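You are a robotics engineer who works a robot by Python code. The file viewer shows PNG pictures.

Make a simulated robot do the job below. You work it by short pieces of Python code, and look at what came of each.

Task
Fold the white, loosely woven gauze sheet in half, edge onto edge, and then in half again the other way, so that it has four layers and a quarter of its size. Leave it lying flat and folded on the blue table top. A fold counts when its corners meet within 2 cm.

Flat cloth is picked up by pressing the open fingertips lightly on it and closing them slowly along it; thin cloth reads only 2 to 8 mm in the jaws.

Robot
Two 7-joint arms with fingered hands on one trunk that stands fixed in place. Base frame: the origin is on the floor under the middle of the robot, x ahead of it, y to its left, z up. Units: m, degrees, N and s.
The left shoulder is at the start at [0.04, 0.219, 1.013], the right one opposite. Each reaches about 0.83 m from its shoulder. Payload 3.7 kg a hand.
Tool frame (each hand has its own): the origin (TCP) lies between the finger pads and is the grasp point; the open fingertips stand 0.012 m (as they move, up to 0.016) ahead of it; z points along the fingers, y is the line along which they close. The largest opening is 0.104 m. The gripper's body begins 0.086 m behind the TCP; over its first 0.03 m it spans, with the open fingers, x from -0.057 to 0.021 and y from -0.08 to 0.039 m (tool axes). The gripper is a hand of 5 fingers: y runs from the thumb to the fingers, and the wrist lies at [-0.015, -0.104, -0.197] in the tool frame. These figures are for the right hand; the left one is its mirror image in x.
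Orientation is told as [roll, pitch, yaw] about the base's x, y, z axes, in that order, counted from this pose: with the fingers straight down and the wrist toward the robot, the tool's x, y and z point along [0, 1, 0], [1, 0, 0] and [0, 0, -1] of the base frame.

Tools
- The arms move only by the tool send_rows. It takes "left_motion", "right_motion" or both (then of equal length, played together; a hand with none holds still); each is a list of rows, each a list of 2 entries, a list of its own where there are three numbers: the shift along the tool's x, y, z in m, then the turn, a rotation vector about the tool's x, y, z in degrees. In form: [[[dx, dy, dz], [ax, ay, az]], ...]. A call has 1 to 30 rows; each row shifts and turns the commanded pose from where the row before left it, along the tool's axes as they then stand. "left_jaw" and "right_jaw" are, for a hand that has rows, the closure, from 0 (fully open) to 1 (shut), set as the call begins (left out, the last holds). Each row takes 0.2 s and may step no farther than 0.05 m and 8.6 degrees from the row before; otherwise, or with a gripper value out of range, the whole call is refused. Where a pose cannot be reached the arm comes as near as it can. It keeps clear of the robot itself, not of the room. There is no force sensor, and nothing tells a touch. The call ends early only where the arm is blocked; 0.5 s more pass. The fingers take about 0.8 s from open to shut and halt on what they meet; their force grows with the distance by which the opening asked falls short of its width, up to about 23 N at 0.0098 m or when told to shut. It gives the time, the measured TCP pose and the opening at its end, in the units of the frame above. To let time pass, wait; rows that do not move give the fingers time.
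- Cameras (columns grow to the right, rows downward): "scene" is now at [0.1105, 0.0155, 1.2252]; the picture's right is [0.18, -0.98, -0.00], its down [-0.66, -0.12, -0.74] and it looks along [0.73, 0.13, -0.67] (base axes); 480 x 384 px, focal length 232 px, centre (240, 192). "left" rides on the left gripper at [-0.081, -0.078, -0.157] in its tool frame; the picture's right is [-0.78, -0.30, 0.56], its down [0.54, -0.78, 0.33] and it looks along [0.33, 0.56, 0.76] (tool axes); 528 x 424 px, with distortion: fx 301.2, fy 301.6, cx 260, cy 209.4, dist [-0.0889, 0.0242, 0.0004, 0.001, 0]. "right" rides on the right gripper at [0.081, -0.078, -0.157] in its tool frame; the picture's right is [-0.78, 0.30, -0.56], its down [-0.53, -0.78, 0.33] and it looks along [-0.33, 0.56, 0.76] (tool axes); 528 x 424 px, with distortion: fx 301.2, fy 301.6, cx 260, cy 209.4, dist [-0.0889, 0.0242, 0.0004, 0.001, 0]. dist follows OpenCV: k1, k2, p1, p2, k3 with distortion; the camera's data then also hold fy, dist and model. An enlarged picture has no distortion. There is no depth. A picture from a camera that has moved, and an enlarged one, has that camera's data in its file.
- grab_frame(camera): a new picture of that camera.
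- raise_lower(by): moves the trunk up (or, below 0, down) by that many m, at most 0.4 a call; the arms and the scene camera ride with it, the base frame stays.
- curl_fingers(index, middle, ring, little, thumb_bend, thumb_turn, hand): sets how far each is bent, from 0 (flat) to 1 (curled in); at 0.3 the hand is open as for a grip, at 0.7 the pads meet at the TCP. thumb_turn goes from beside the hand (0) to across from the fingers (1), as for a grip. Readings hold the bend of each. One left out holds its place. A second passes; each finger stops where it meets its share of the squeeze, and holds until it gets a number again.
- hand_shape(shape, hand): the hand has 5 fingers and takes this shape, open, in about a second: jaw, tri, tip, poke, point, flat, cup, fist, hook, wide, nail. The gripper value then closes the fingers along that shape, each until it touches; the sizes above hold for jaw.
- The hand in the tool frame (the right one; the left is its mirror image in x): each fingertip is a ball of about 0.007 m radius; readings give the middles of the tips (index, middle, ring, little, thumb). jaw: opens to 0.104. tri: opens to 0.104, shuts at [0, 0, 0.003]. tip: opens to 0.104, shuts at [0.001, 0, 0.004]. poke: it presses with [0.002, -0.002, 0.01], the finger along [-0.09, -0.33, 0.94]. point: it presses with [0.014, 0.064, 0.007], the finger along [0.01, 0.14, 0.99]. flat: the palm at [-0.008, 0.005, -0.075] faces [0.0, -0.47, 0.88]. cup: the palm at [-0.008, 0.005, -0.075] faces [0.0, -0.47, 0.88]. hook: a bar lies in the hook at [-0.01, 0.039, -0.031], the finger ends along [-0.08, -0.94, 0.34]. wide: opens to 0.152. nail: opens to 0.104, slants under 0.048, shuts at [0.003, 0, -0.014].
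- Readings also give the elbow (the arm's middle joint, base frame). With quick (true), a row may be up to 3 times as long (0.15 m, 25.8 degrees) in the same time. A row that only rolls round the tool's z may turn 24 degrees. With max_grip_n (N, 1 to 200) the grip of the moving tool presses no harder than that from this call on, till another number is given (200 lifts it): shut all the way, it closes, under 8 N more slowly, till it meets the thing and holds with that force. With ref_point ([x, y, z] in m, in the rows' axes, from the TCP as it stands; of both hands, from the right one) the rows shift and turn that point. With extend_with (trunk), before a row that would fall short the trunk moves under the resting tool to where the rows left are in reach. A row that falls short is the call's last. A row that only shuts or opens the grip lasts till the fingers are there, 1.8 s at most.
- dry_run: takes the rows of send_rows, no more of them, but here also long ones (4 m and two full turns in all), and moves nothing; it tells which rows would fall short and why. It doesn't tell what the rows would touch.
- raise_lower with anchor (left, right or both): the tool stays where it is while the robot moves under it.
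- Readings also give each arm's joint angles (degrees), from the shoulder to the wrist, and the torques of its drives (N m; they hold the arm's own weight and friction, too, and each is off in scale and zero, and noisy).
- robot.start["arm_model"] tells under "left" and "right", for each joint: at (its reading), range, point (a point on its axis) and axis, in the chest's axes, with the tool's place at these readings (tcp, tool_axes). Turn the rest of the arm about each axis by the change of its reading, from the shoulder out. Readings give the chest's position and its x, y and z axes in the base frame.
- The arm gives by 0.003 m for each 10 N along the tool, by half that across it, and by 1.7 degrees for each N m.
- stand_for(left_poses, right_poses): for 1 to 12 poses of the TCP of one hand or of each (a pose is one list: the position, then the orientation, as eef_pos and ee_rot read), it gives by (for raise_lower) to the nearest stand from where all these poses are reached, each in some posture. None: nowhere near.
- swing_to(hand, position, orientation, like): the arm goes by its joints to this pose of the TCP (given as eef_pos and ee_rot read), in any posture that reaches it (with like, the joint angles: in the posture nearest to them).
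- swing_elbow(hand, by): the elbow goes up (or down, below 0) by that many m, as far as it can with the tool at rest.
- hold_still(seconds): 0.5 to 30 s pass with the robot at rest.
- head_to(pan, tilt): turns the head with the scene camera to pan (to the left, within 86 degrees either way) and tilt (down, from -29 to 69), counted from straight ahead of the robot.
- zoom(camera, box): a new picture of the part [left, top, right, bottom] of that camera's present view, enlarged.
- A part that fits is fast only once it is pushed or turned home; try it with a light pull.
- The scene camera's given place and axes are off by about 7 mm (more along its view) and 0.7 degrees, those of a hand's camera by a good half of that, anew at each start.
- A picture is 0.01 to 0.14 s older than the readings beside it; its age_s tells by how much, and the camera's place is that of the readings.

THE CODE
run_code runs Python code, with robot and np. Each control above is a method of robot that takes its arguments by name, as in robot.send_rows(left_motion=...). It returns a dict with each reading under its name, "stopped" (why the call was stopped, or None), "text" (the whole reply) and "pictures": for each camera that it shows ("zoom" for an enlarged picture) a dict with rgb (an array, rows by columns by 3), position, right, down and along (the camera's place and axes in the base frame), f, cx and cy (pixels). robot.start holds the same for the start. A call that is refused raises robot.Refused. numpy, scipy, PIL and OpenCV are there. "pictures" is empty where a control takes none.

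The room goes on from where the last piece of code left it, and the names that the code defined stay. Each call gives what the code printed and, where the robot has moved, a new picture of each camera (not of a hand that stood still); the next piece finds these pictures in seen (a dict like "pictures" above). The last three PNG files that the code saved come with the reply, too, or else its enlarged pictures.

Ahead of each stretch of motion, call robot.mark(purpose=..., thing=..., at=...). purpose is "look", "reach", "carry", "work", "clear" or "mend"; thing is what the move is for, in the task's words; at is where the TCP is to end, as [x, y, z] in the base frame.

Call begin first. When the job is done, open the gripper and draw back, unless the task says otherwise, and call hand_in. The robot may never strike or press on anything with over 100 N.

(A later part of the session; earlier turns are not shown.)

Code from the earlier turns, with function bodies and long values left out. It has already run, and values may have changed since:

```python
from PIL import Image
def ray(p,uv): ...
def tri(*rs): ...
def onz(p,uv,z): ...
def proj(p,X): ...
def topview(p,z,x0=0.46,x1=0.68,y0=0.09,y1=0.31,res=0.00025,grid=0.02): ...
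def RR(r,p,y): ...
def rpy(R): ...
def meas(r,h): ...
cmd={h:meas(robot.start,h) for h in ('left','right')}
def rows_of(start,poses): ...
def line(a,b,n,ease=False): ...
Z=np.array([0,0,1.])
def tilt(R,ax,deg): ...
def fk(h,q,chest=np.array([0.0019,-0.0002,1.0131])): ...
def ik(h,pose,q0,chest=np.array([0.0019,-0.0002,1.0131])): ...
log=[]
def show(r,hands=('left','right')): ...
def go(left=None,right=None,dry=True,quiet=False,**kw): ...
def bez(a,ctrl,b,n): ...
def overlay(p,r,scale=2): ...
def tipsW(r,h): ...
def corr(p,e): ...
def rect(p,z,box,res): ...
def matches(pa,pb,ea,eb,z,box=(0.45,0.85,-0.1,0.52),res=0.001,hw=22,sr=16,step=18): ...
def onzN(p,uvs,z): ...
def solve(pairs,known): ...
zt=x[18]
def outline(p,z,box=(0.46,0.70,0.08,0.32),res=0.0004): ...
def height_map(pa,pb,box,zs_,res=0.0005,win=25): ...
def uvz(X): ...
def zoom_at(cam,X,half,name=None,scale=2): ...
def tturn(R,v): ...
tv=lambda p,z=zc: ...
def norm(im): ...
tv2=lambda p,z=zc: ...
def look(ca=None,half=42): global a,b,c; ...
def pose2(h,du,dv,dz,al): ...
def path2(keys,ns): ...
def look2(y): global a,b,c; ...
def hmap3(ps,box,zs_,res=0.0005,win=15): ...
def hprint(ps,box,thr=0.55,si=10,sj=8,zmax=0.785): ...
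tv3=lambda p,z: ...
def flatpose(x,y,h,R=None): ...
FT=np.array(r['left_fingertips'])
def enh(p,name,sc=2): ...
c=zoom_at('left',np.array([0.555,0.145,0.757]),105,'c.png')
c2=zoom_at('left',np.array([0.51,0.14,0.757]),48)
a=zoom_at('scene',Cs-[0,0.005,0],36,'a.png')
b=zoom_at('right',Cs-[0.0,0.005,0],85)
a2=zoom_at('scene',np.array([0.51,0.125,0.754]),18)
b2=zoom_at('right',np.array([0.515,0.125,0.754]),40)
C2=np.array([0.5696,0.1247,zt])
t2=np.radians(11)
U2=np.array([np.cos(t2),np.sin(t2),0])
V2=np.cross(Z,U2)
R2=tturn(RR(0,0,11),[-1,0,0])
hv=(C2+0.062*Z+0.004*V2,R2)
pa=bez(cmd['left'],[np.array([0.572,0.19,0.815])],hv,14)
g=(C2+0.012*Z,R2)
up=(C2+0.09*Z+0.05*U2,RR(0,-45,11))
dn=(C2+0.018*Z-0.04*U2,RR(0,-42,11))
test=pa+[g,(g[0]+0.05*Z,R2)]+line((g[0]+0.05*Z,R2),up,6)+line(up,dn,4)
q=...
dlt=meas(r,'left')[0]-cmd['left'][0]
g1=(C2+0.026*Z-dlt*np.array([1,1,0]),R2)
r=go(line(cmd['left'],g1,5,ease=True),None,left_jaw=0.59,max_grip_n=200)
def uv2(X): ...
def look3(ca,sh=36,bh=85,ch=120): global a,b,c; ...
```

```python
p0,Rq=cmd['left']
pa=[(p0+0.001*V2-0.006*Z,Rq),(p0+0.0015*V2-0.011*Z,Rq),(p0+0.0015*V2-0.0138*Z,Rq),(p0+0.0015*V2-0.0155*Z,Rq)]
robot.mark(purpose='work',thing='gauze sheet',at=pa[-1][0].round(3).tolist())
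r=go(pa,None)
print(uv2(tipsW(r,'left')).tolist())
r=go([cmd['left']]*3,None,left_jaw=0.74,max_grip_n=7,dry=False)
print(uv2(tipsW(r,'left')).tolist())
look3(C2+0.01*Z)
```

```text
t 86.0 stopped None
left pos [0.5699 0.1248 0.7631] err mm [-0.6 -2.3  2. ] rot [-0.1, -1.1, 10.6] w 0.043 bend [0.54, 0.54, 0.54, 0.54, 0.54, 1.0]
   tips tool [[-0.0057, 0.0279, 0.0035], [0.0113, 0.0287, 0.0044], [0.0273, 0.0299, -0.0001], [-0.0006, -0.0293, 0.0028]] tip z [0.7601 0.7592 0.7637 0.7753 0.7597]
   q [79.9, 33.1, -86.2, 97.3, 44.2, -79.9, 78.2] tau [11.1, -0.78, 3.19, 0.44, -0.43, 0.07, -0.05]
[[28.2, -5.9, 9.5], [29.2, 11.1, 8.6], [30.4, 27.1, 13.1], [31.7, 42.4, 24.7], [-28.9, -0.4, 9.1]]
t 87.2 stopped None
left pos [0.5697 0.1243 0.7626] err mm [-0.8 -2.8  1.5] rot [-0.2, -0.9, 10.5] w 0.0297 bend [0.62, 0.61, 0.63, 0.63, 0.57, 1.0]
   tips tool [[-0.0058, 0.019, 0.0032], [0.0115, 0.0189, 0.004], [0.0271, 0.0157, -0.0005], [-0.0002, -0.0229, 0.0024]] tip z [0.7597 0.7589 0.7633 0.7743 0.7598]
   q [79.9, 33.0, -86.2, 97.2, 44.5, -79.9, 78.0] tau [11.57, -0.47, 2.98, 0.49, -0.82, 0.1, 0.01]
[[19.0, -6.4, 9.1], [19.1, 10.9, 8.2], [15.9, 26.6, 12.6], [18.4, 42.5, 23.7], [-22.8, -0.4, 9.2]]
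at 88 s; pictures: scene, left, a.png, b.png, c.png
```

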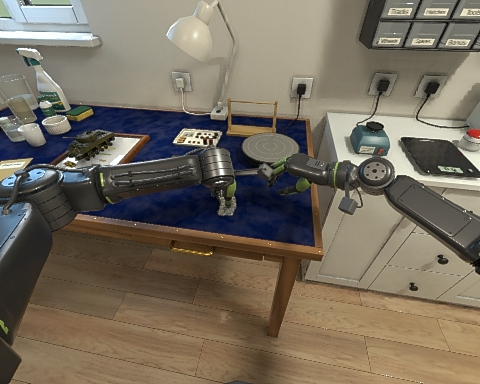

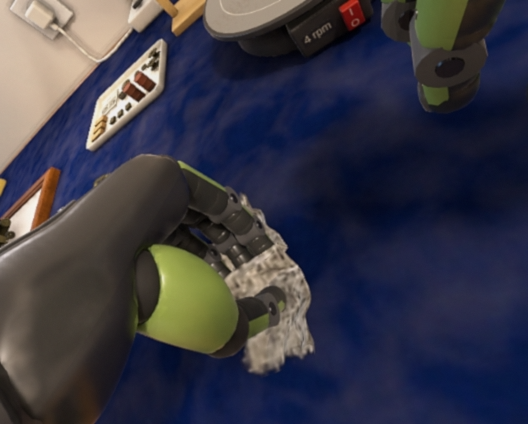

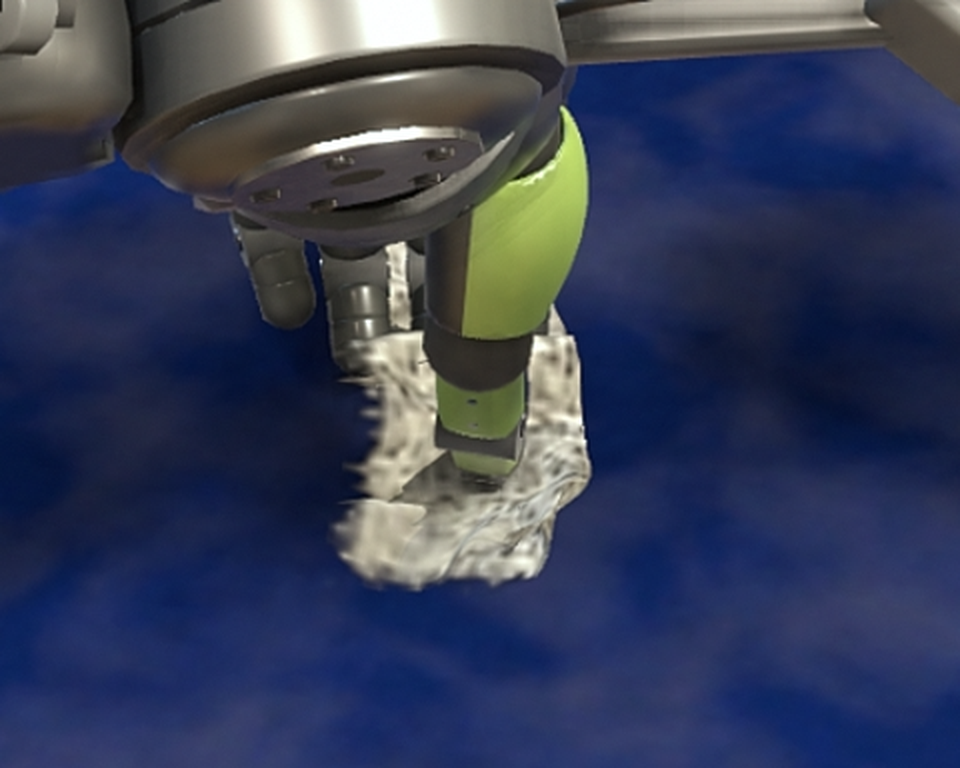

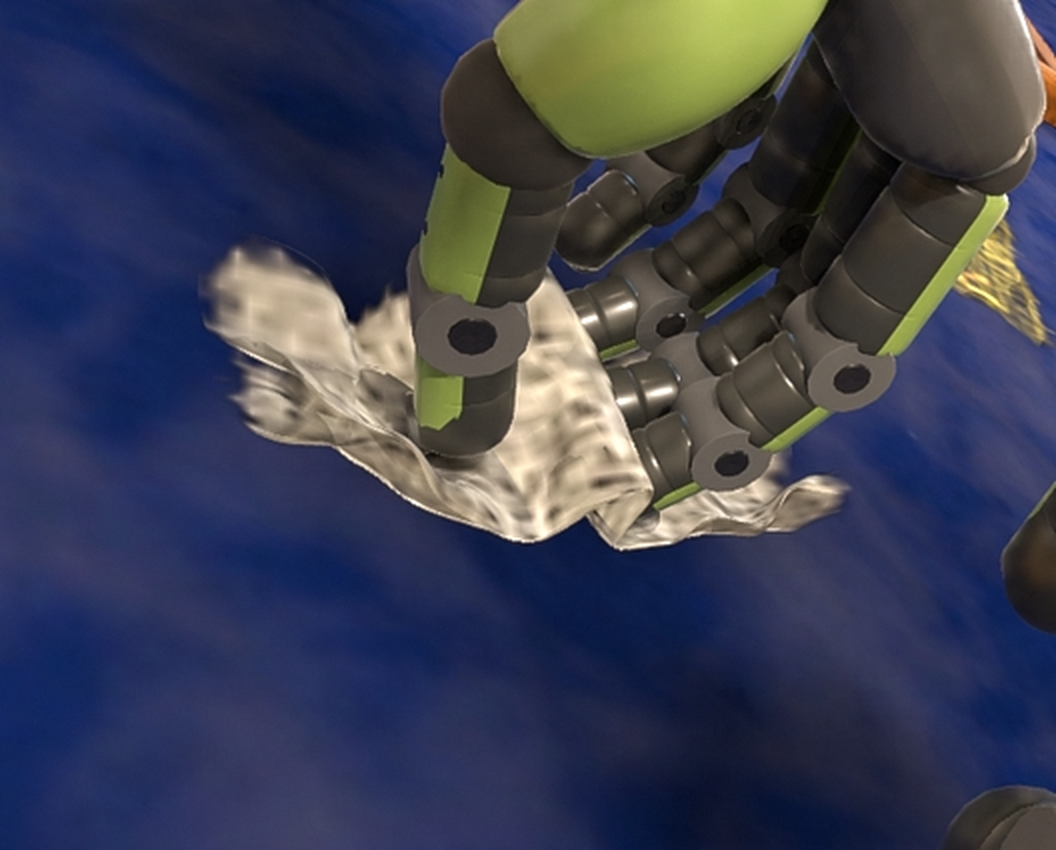

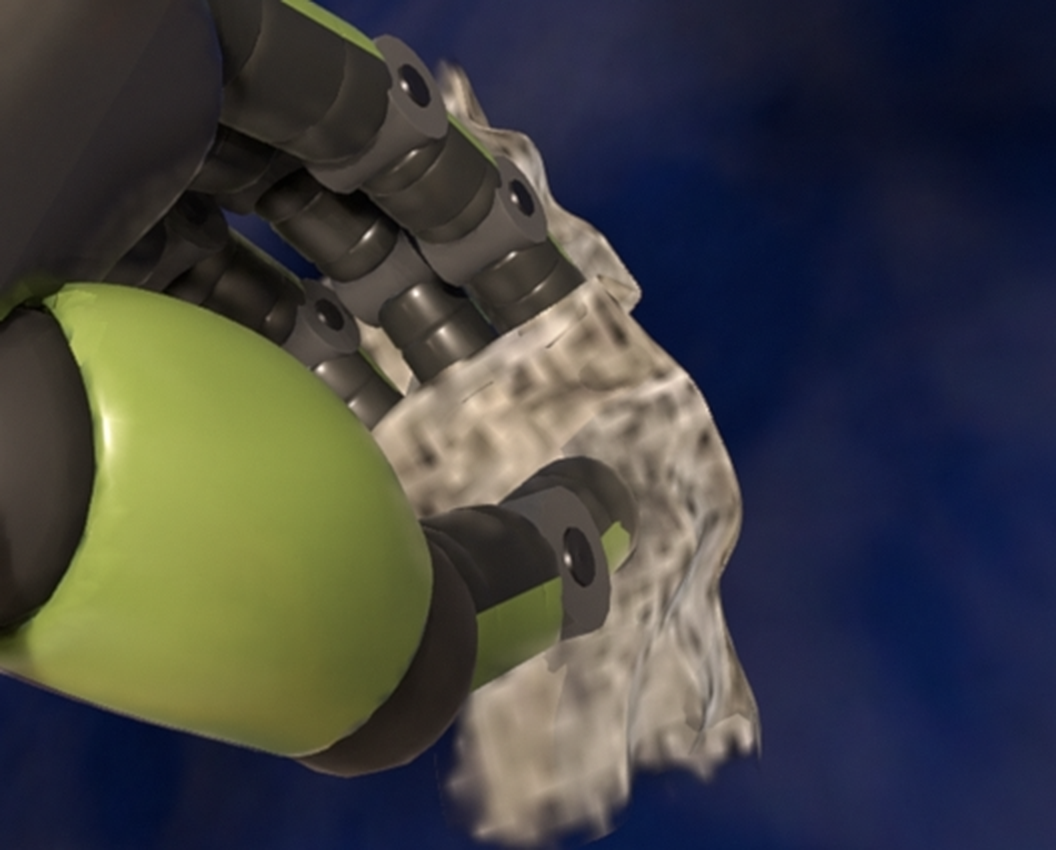

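```python
p0,Rq=cmd['left']
robot.mark(purpose='work',thing='gauze sheet',at=(p0+0.06*Z).round(3).tolist())
r=go([(p0,Rq),(p0+0.0005*Z,Rq),(p0+0.001*Z,Rq),(p0+0.0015*Z,Rq),(p0+0.002*Z,Rq),(p0+0.002*Z,Rq)],None,left_jaw=1.0,max_grip_n=6)
print(uv2(tipsW(r,'left')).tolist())
look3(C2+0.01*Z)
```

```text
t 90.0 stopped None
left pos [0.5697 0.1254 0.7609] err mm [-0.8 -1.7 -2.2] rot [0.0, -1.2, 10.6] w 0.008 bend [0.7, 0.7, 0.71, 0.71, 0.66, 1.0]
   tips tool [[-0.0069, 0.0082, 0.0027], [0.0108, 0.0077, 0.0025], [0.0264, 0.0052, 0.0002], [-0.001, -0.008, 0.001]] tip z [0.7584 0.7586 0.7608 0.7731 0.7597]
   q [79.9, 33.0, -86.3, 97.4, 44.0, -80.0, 78.3] tau [12.24, -1.04, 3.42, 1.88, -0.35, 0.03, -0.03]
[[8.4, -6.3, 7.8], [8.1, 11.4, 7.9], [5.6, 27.0, 10.2], [7.2, 43.3, 22.5], [-7.8, -0.3, 9.1]]
at 92 s; pictures: scene, left, a.png, b.png, c.png
```

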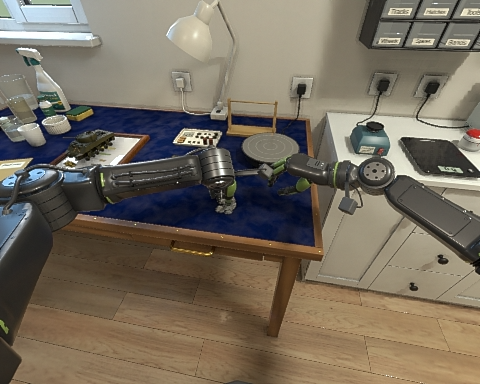

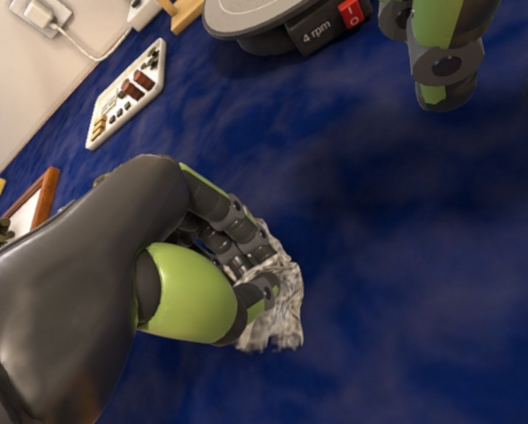

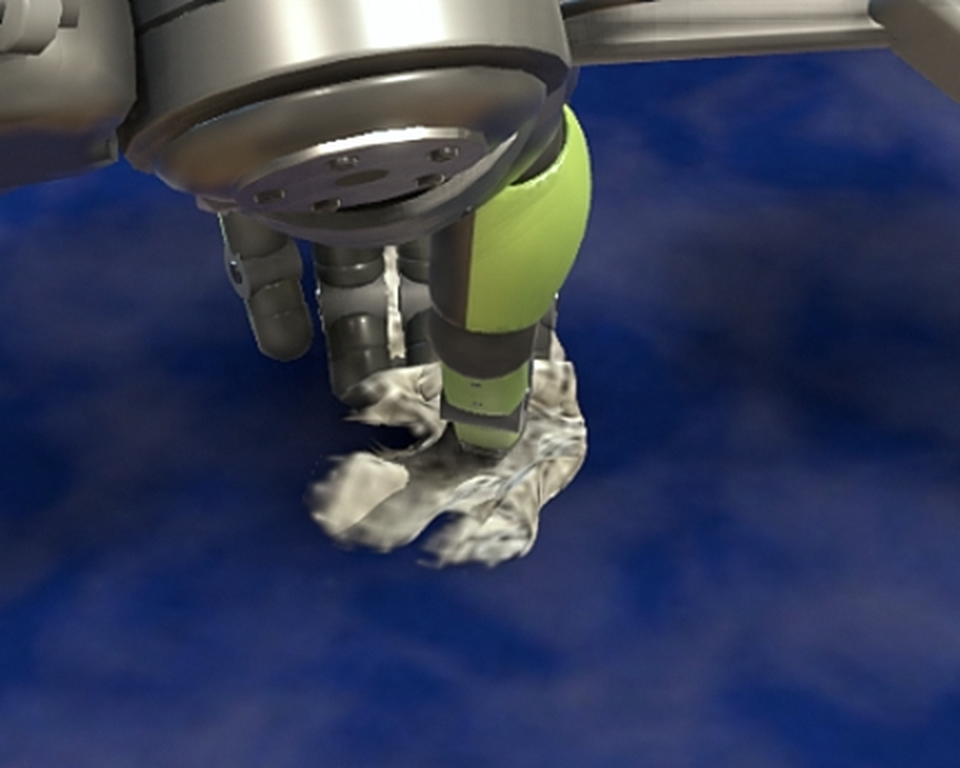

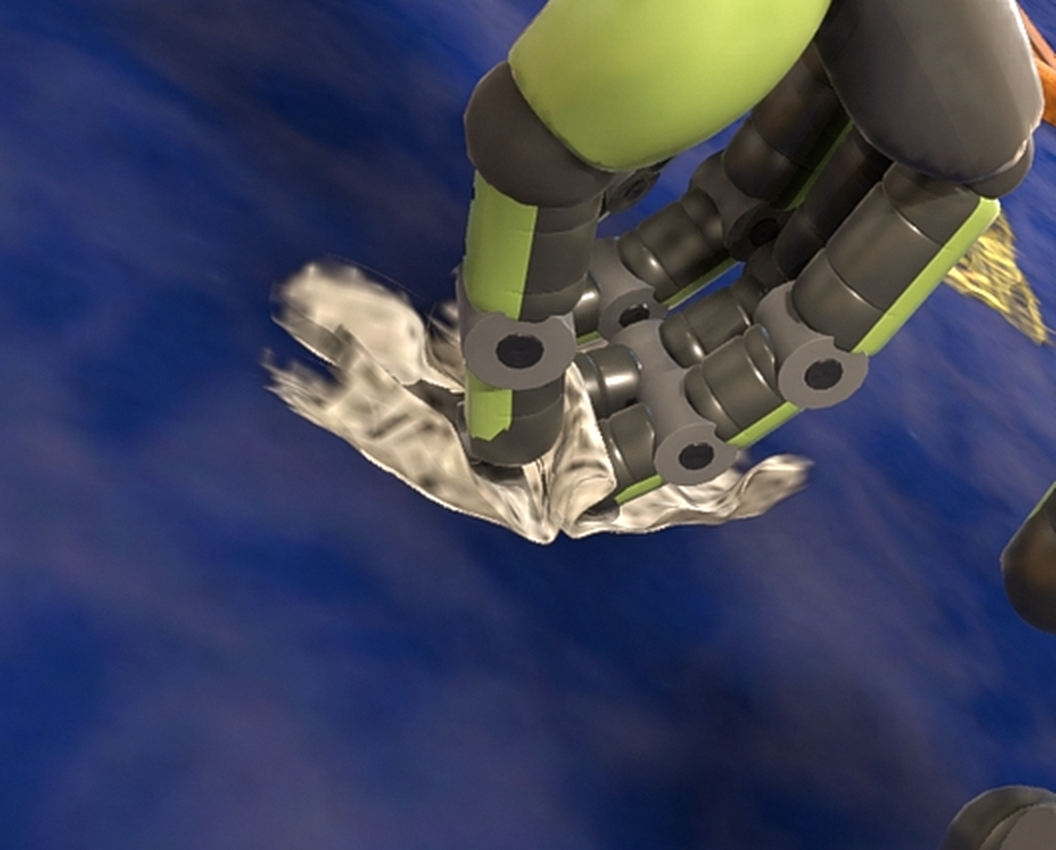

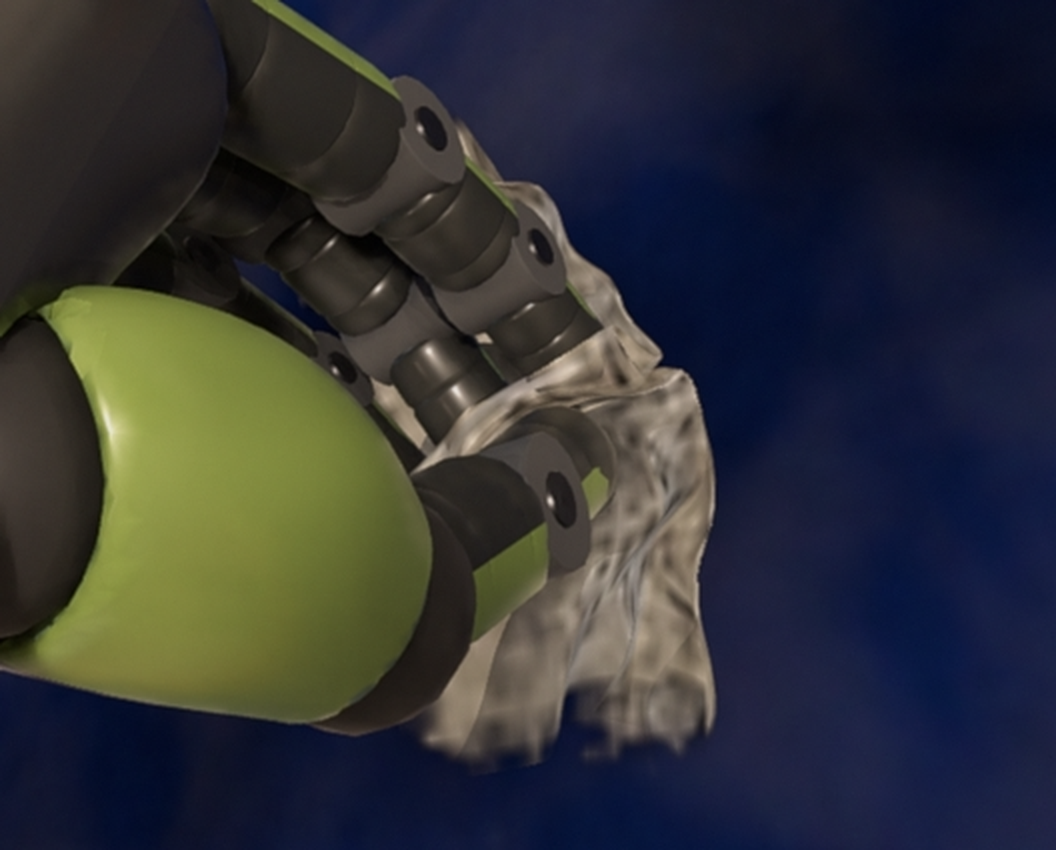

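```python
p0,Rq=cmd['left']
up=(p0+0.066*Z+0.02*U2,Rq)
robot.mark(purpose='work',thing='gauze sheet',at=up[0].round(3).tolist())
r=go(bez(cmd['left'],[p0+0.04*Z],up,8),None)
print(uv2(tipsW(r,'left')).tolist())
look3(up[0]-0.015*Z,40,85,130)
```

```text
t 93.9 stopped None
left pos [0.5884 0.1293 0.826 ] err mm [-1.7 -1.6 -3.1] rot [0.0, -1.1, 10.5] w 0.0069 bend [0.7, 0.71, 0.71, 0.71, 0.67, 1.0]
   tips tool [[-0.0066, 0.0075, 0.0033], [0.0111, 0.0058, 0.0024], [0.027, 0.0024, 0.0], [-0.001, -0.008, 0.001]] tip z [0.8228 0.8237 0.826  0.8387 0.8248]
   q [86.4, 32.0, -82.8, 93.7, 50.9, -83.3, 72.3] tau [13.66, -0.46, 4.11, 1.34, -0.69, 0.11, -0.07]
[[26.8, -5.7, 72.2], [25.3, 12.0, 73.1], [22.0, 27.9, 75.4], [24.3, 44.0, 88.1], [11.3, -0.0, 74.2]]
at 94 s; pictures: scene, left, a.png, b.png, c.png
```

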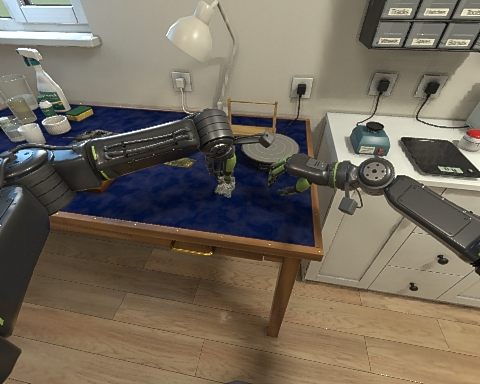

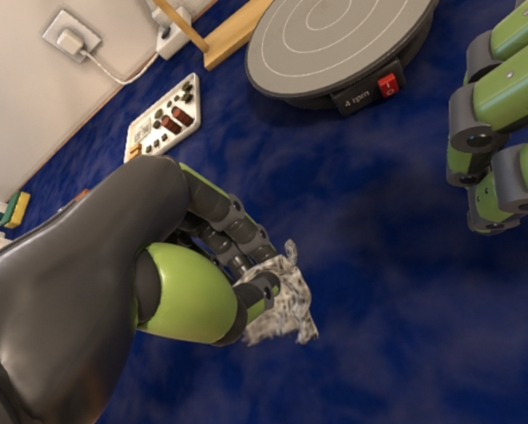

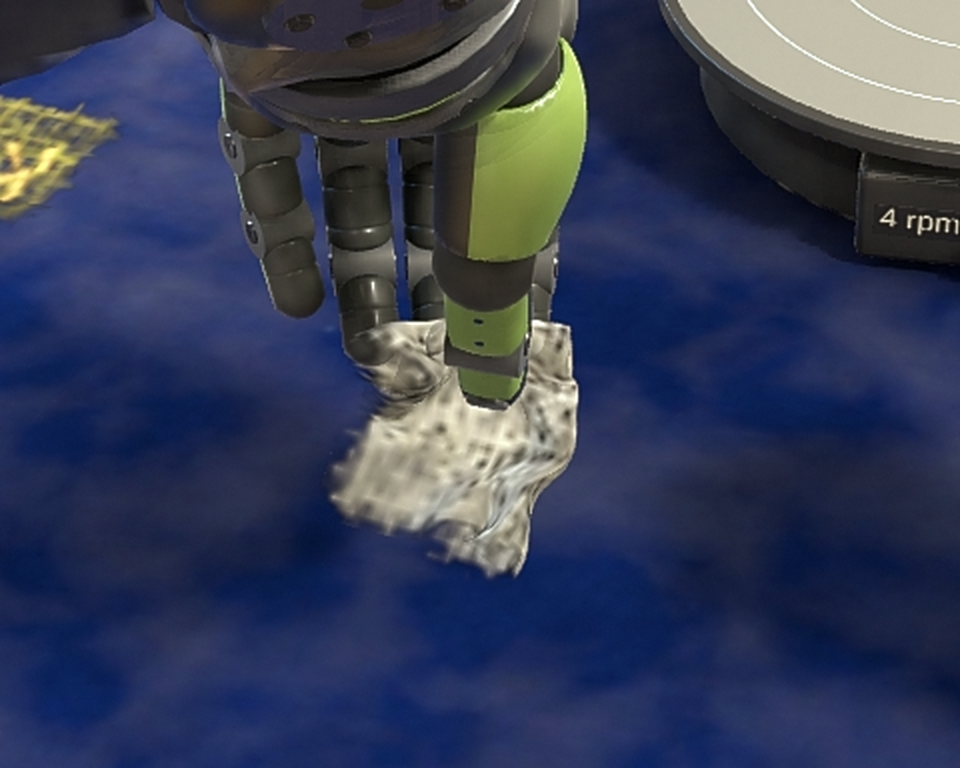

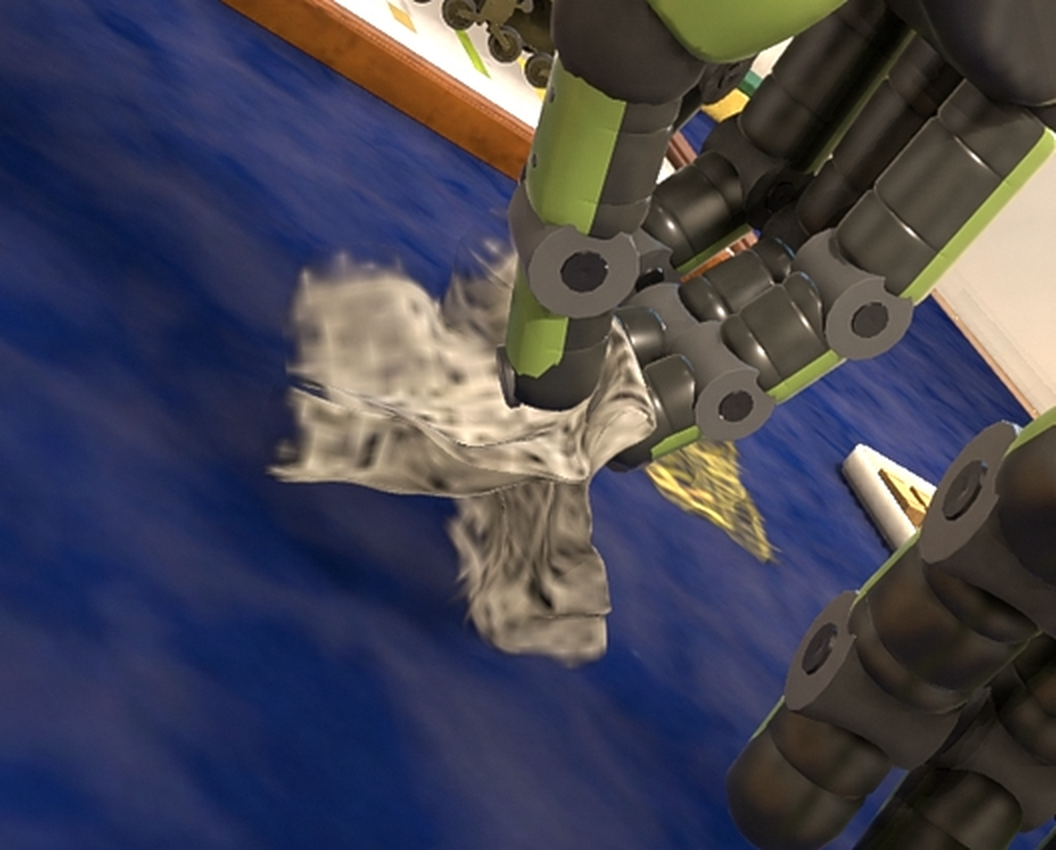

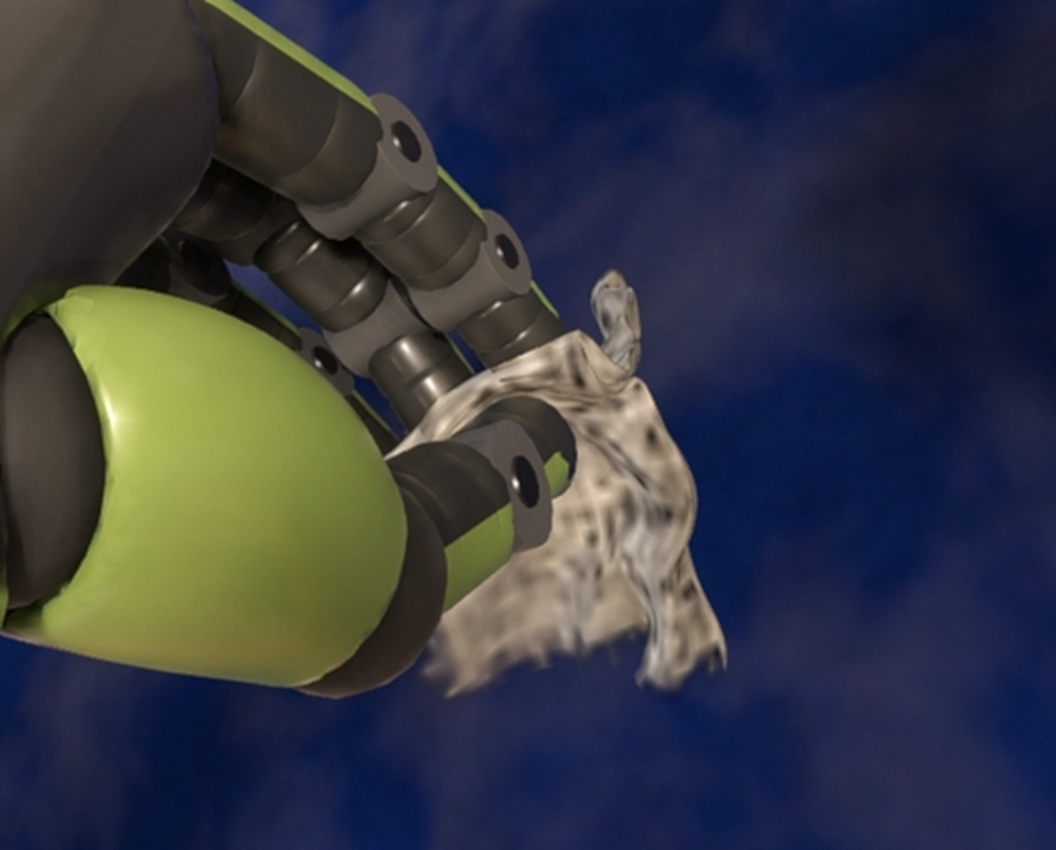

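```python
def T(*o): 
    X,e=tri(*[ray(p,np.array(uv)/2) for p,uv in o]);return uv2(X)[0],np.round(np.array(e)*1000,1)
print('near top corner',T((a,(333,497)),(b,(303,265)),(c,(447,698))))
print('near crease end',T((a,(520,572)),(b,(272,472)),(c,(724,660))))
print('far crease end',T((b,(600,658)),(c,(612,272))))
print('apex crease',T((a,(570,327)),(b,(652,420)),(c,(578,332))))
b2=zoom_at('right',C2+0.035*U2+0.01*V2+0.04*Z,44);enh(b2,'b.png')
for uv in ((465,600),(445,530),(490,640)):
    o,d=ray(b,np.array(uv)/2);print(uv,[uv2(o+d*((C2+v*V2-o)@V2)/(d@V2))[0].tolist() for v in (0.0,0.015,0.03)])
a2=zoom_at('scene',C2-0.01*U2+0.06*Z,20);enh(a2,'a.png')
```

```text
near top corner (array([-11.7,  35.2,  59.7]), array([0.7, 0.8, 0.8]))
near crease end (array([-21.6,  -6. ,  44.5]), array([0.3, 0.4, 0.6]))
far crease end (array([ 53. , -10.1,  32.9]), array([0.1, 0.1]))
apex crease (array([ 20.2, -18.2,  81.3]), array([0.5, 0.5, 0.9]))
(465, 600) [[28.4, -0.0, 30.1], [41.8, 15.0, 21.2], [55.2, 30.0, 12.3]]
(445, 530) [[15.6, -0.0, 41.8], [28.1, 15.0, 33.7], [40.6, 30.0, 25.6]]
(490, 640) [[38.8, 0.0, 23.8], [52.9, 15.0, 14.4], [67.0, 30.0, 5.1]]
at 94 s; pictures: b.png, a.png
```

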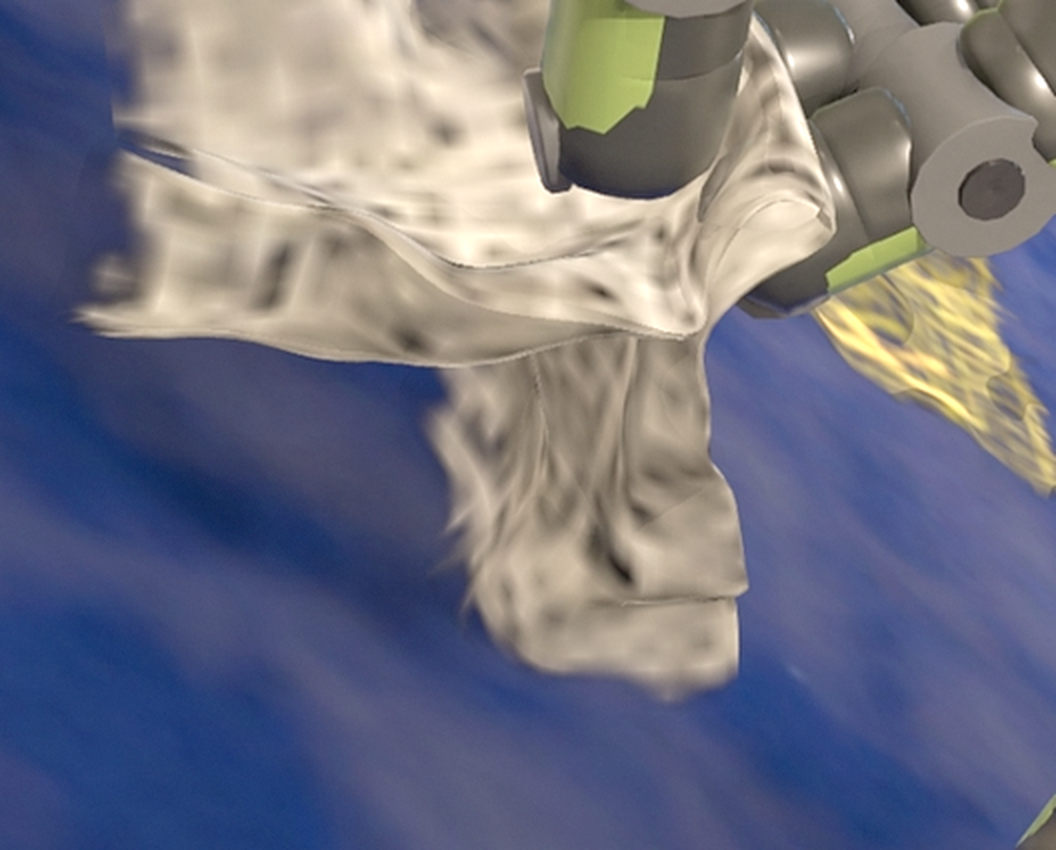

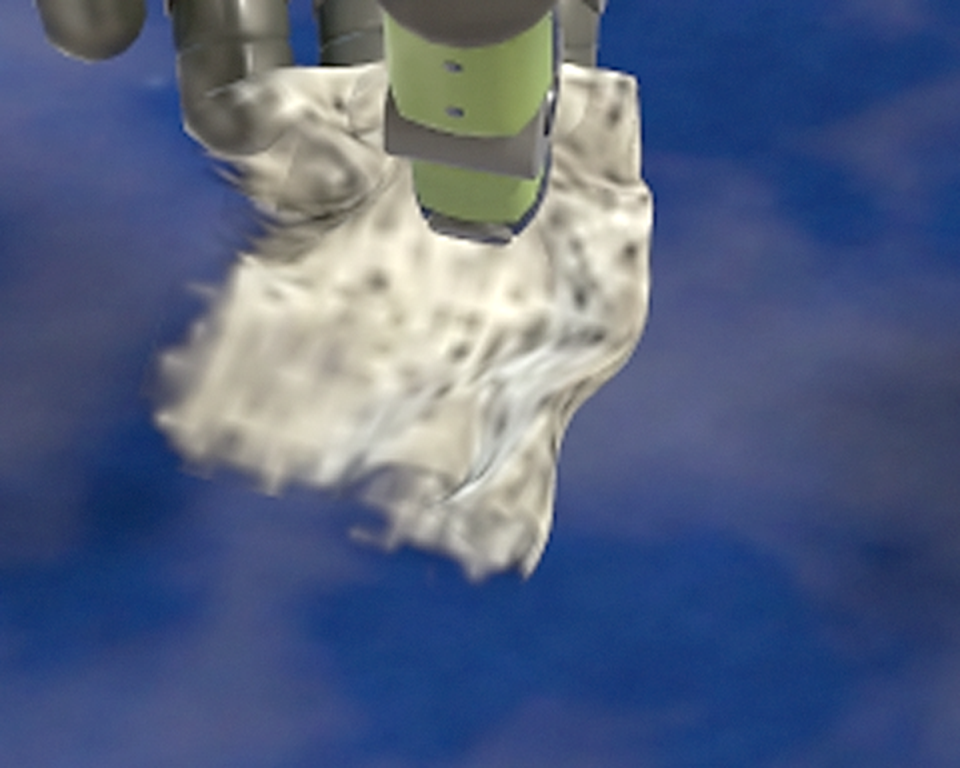

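```python
Pn=C2-0.018*U2+0.008*V2+0.048*Z
a2=zoom_at('scene',Pn,14,'a.png');b2=zoom_at('right',Pn,32,'b.png');c2=zoom_at('left',Pn,50,'c.png')
```

```text
at 94 s; pictures: a.png, b.png, c.png
```

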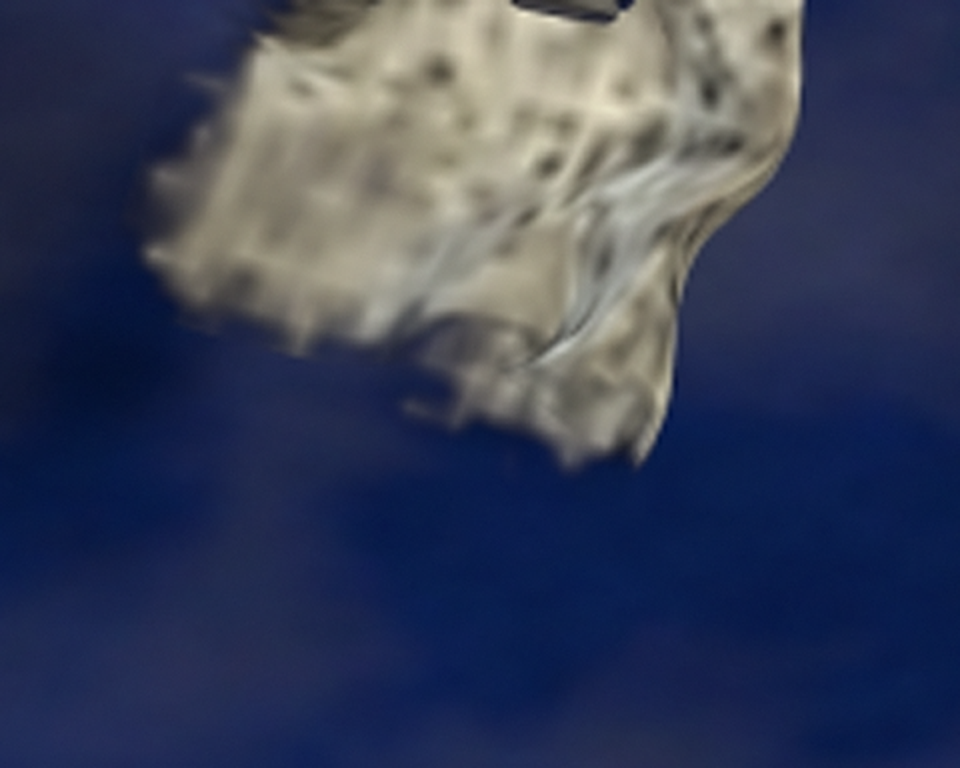

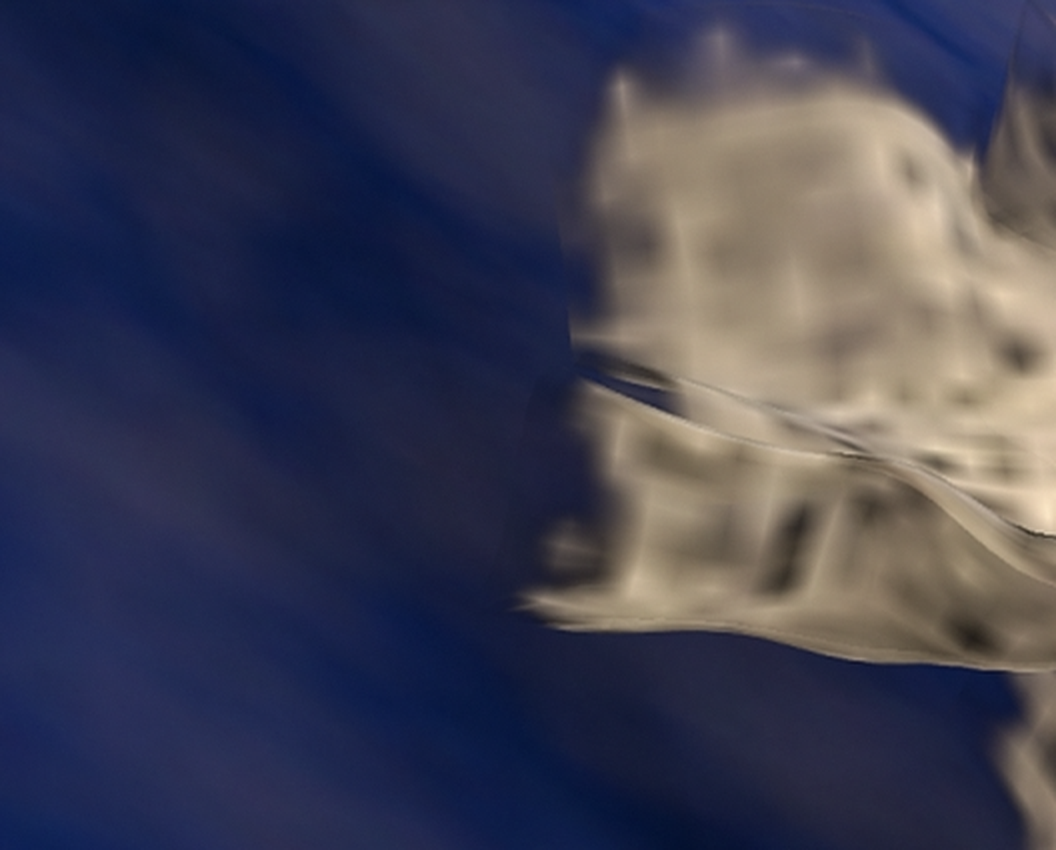

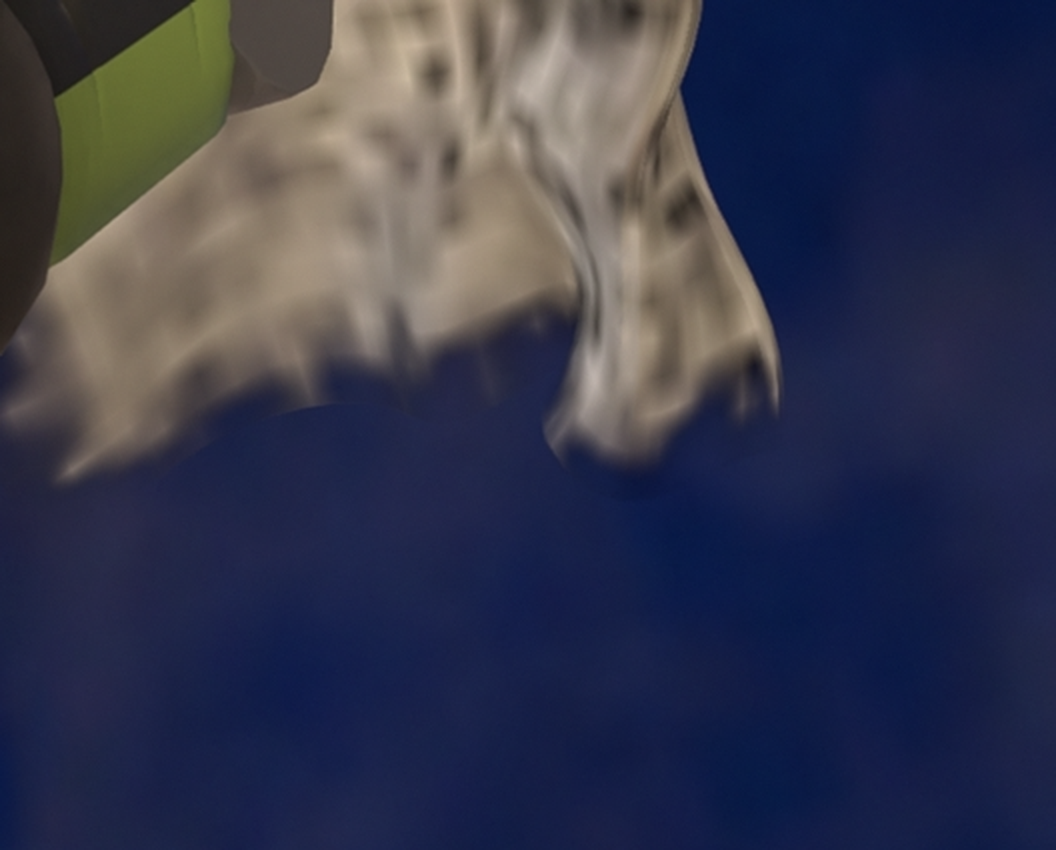

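```python
print('centre tuft',T((a2,(520,365)),(c2,(555,450)),(b2,(580,380))))
print('foot',T((a2,(640,465)),(c2,(778,412)),(b2,(550,628))))
print('top corner',T((a2,(143,257)),(c2,(55,485)),(b2,(618,68))))
o,d=ray(a2,(405/2,405/2));print('lower corner',[uv2(o+d*(zt+h-o[2])/d[2])[0].tolist() for h in (0.036,0.042,0.048,0.054)])
cmd['left']=meas(log[-1],'left')
offL=np.array([0.001,-0.0005,0.002]);pinL=cmd['left'][0]+cmd['left'][1]@offL;print(uv2(pinL))
def poseL(u,v,h,al,yaw=11):
    R=RR(0,al,yaw);return (C2+(u*U2+v*V2+h*Z)*0.001-R@offL,R)
def pathL(keys,ns):
    out=[]
    for k0,k1,n in zip(keys[:-1],keys[1:],ns):
        for i in range(1,n+1): out.append(poseL(*(np.array(k0,float)+(np.array(k1,float)-np.array(k0,float))*i/n)))
    return out
k0=tuple(uv2(pinL)[0])+(-1.1,)
for al in (35,42):
  for us in (-45,-60):
    keys=[k0,(us,20,68,al),(us+5,20,52,al),(us+35,20,40,al),(us+55,20,18,al),(us+64,20,14,al)]
    pa=pathL(keys,[9,2,3,3,1])
    print(al,us,robot.dry_run(left_motion=rows_of(cmd['left'],pa))['text'].split('\n')[0])
    q=np.array(log[-1]['left_joint angles'])
    for po in pa[2::3]: q,e=ik('left',po,q)
    p,R,pts,axs=fk('left',q);print(q.round(0),round(e,1),'wrist',pts[5],'cam',(po[0]+po[1]@[-0.081,-0.078,-0.157]).round(3))
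```

```text
centre tuft (array([-20.9,   4.5,  53.9]), array([0.4, 0.5, 0.1]))
foot (array([-21.5,  -5.5,  43.4]), array([0.8, 1. , 1.4]))
top corner (array([-11.2,  36. ,  59. ]), array([0.8, 0.6, 0.9]))
lower corner [[-6.1, 16.0, 36.0], [-12.5, 15.4, 42.0], [-19.0, 14.8, 48.0], [-25.4, 14.3, 54.0]]
[[18.9  1.9 73.4]]
35 -45 every row is in reach
[ 83.  17. -79.  48.  78. -91.  41.] 0.0 wrist [0.6104 0.1672 0.9874] cam [0.627 0.073 0.939]
35 -60 every row is in reach
[ 82.  20. -79.  55.  78. -91.  45.] 0.0 wrist [0.5956 0.1644 0.9874] cam [0.613 0.07  0.939]
42 -45 every row is in reach
[ 84.  10. -78.  30.  80. -95.  31.] 0.0 wrist [0.6368 0.1724 0.9822] cam [0.648 0.077 0.935]
42 -60 every row is in reach
[ 83.  15. -78.  41.  81. -95.  37.] 0.0 wrist [0.6221 0.1695 0.9822] cam [0.633 0.074 0.935]
at 94 s; pictures: scene
```

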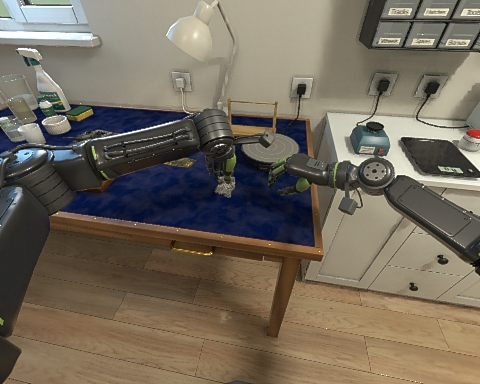

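```python
k1=(-52,12,69,40)
pa=pathL([k0,k1],[9])
robot.mark(purpose='work',thing='gauze sheet',at=pa[-1][0].round(3).tolist())
r=go(pa,None)
print(uv2(tipsW(r,'left')).tolist())
look3(C2-0.06*U2+0.012*V2+0.05*Z,36,85,130)
```

```text
t 96.3 stopped None
left pos [0.5177 0.1261 0.8224] err mm [-0.4  0.2  1.6] rot [-0.1, 40.0, 11.2] w 0.0069 bend [0.7, 0.71, 0.71, 0.71, 0.67, 1.0]
   tips tool [[-0.0066, 0.0075, 0.0033], [0.0111, 0.0058, 0.0024], [0.027, 0.0024, 0.0], [-0.0001, -0.0077, 0.0011]] tip z [0.8151 0.8168 0.8208 0.8289 0.8265]
   q [86.0, 25.1, -76.8, 69.9, 85.0, -101.1, 55.4] tau [14.64, -1.52, 3.24, 1.14, -0.2, -0.14, -0.07]
[[-47.0, 4.7, 64.4], [-47.8, 22.4, 66.2], [-49.0, 38.3, 70.2], [-39.1, 54.4, 78.3], [-57.3, 11.2, 75.9]]
at 96 s; pictures: scene, left, a.png, b.png, c.png
```

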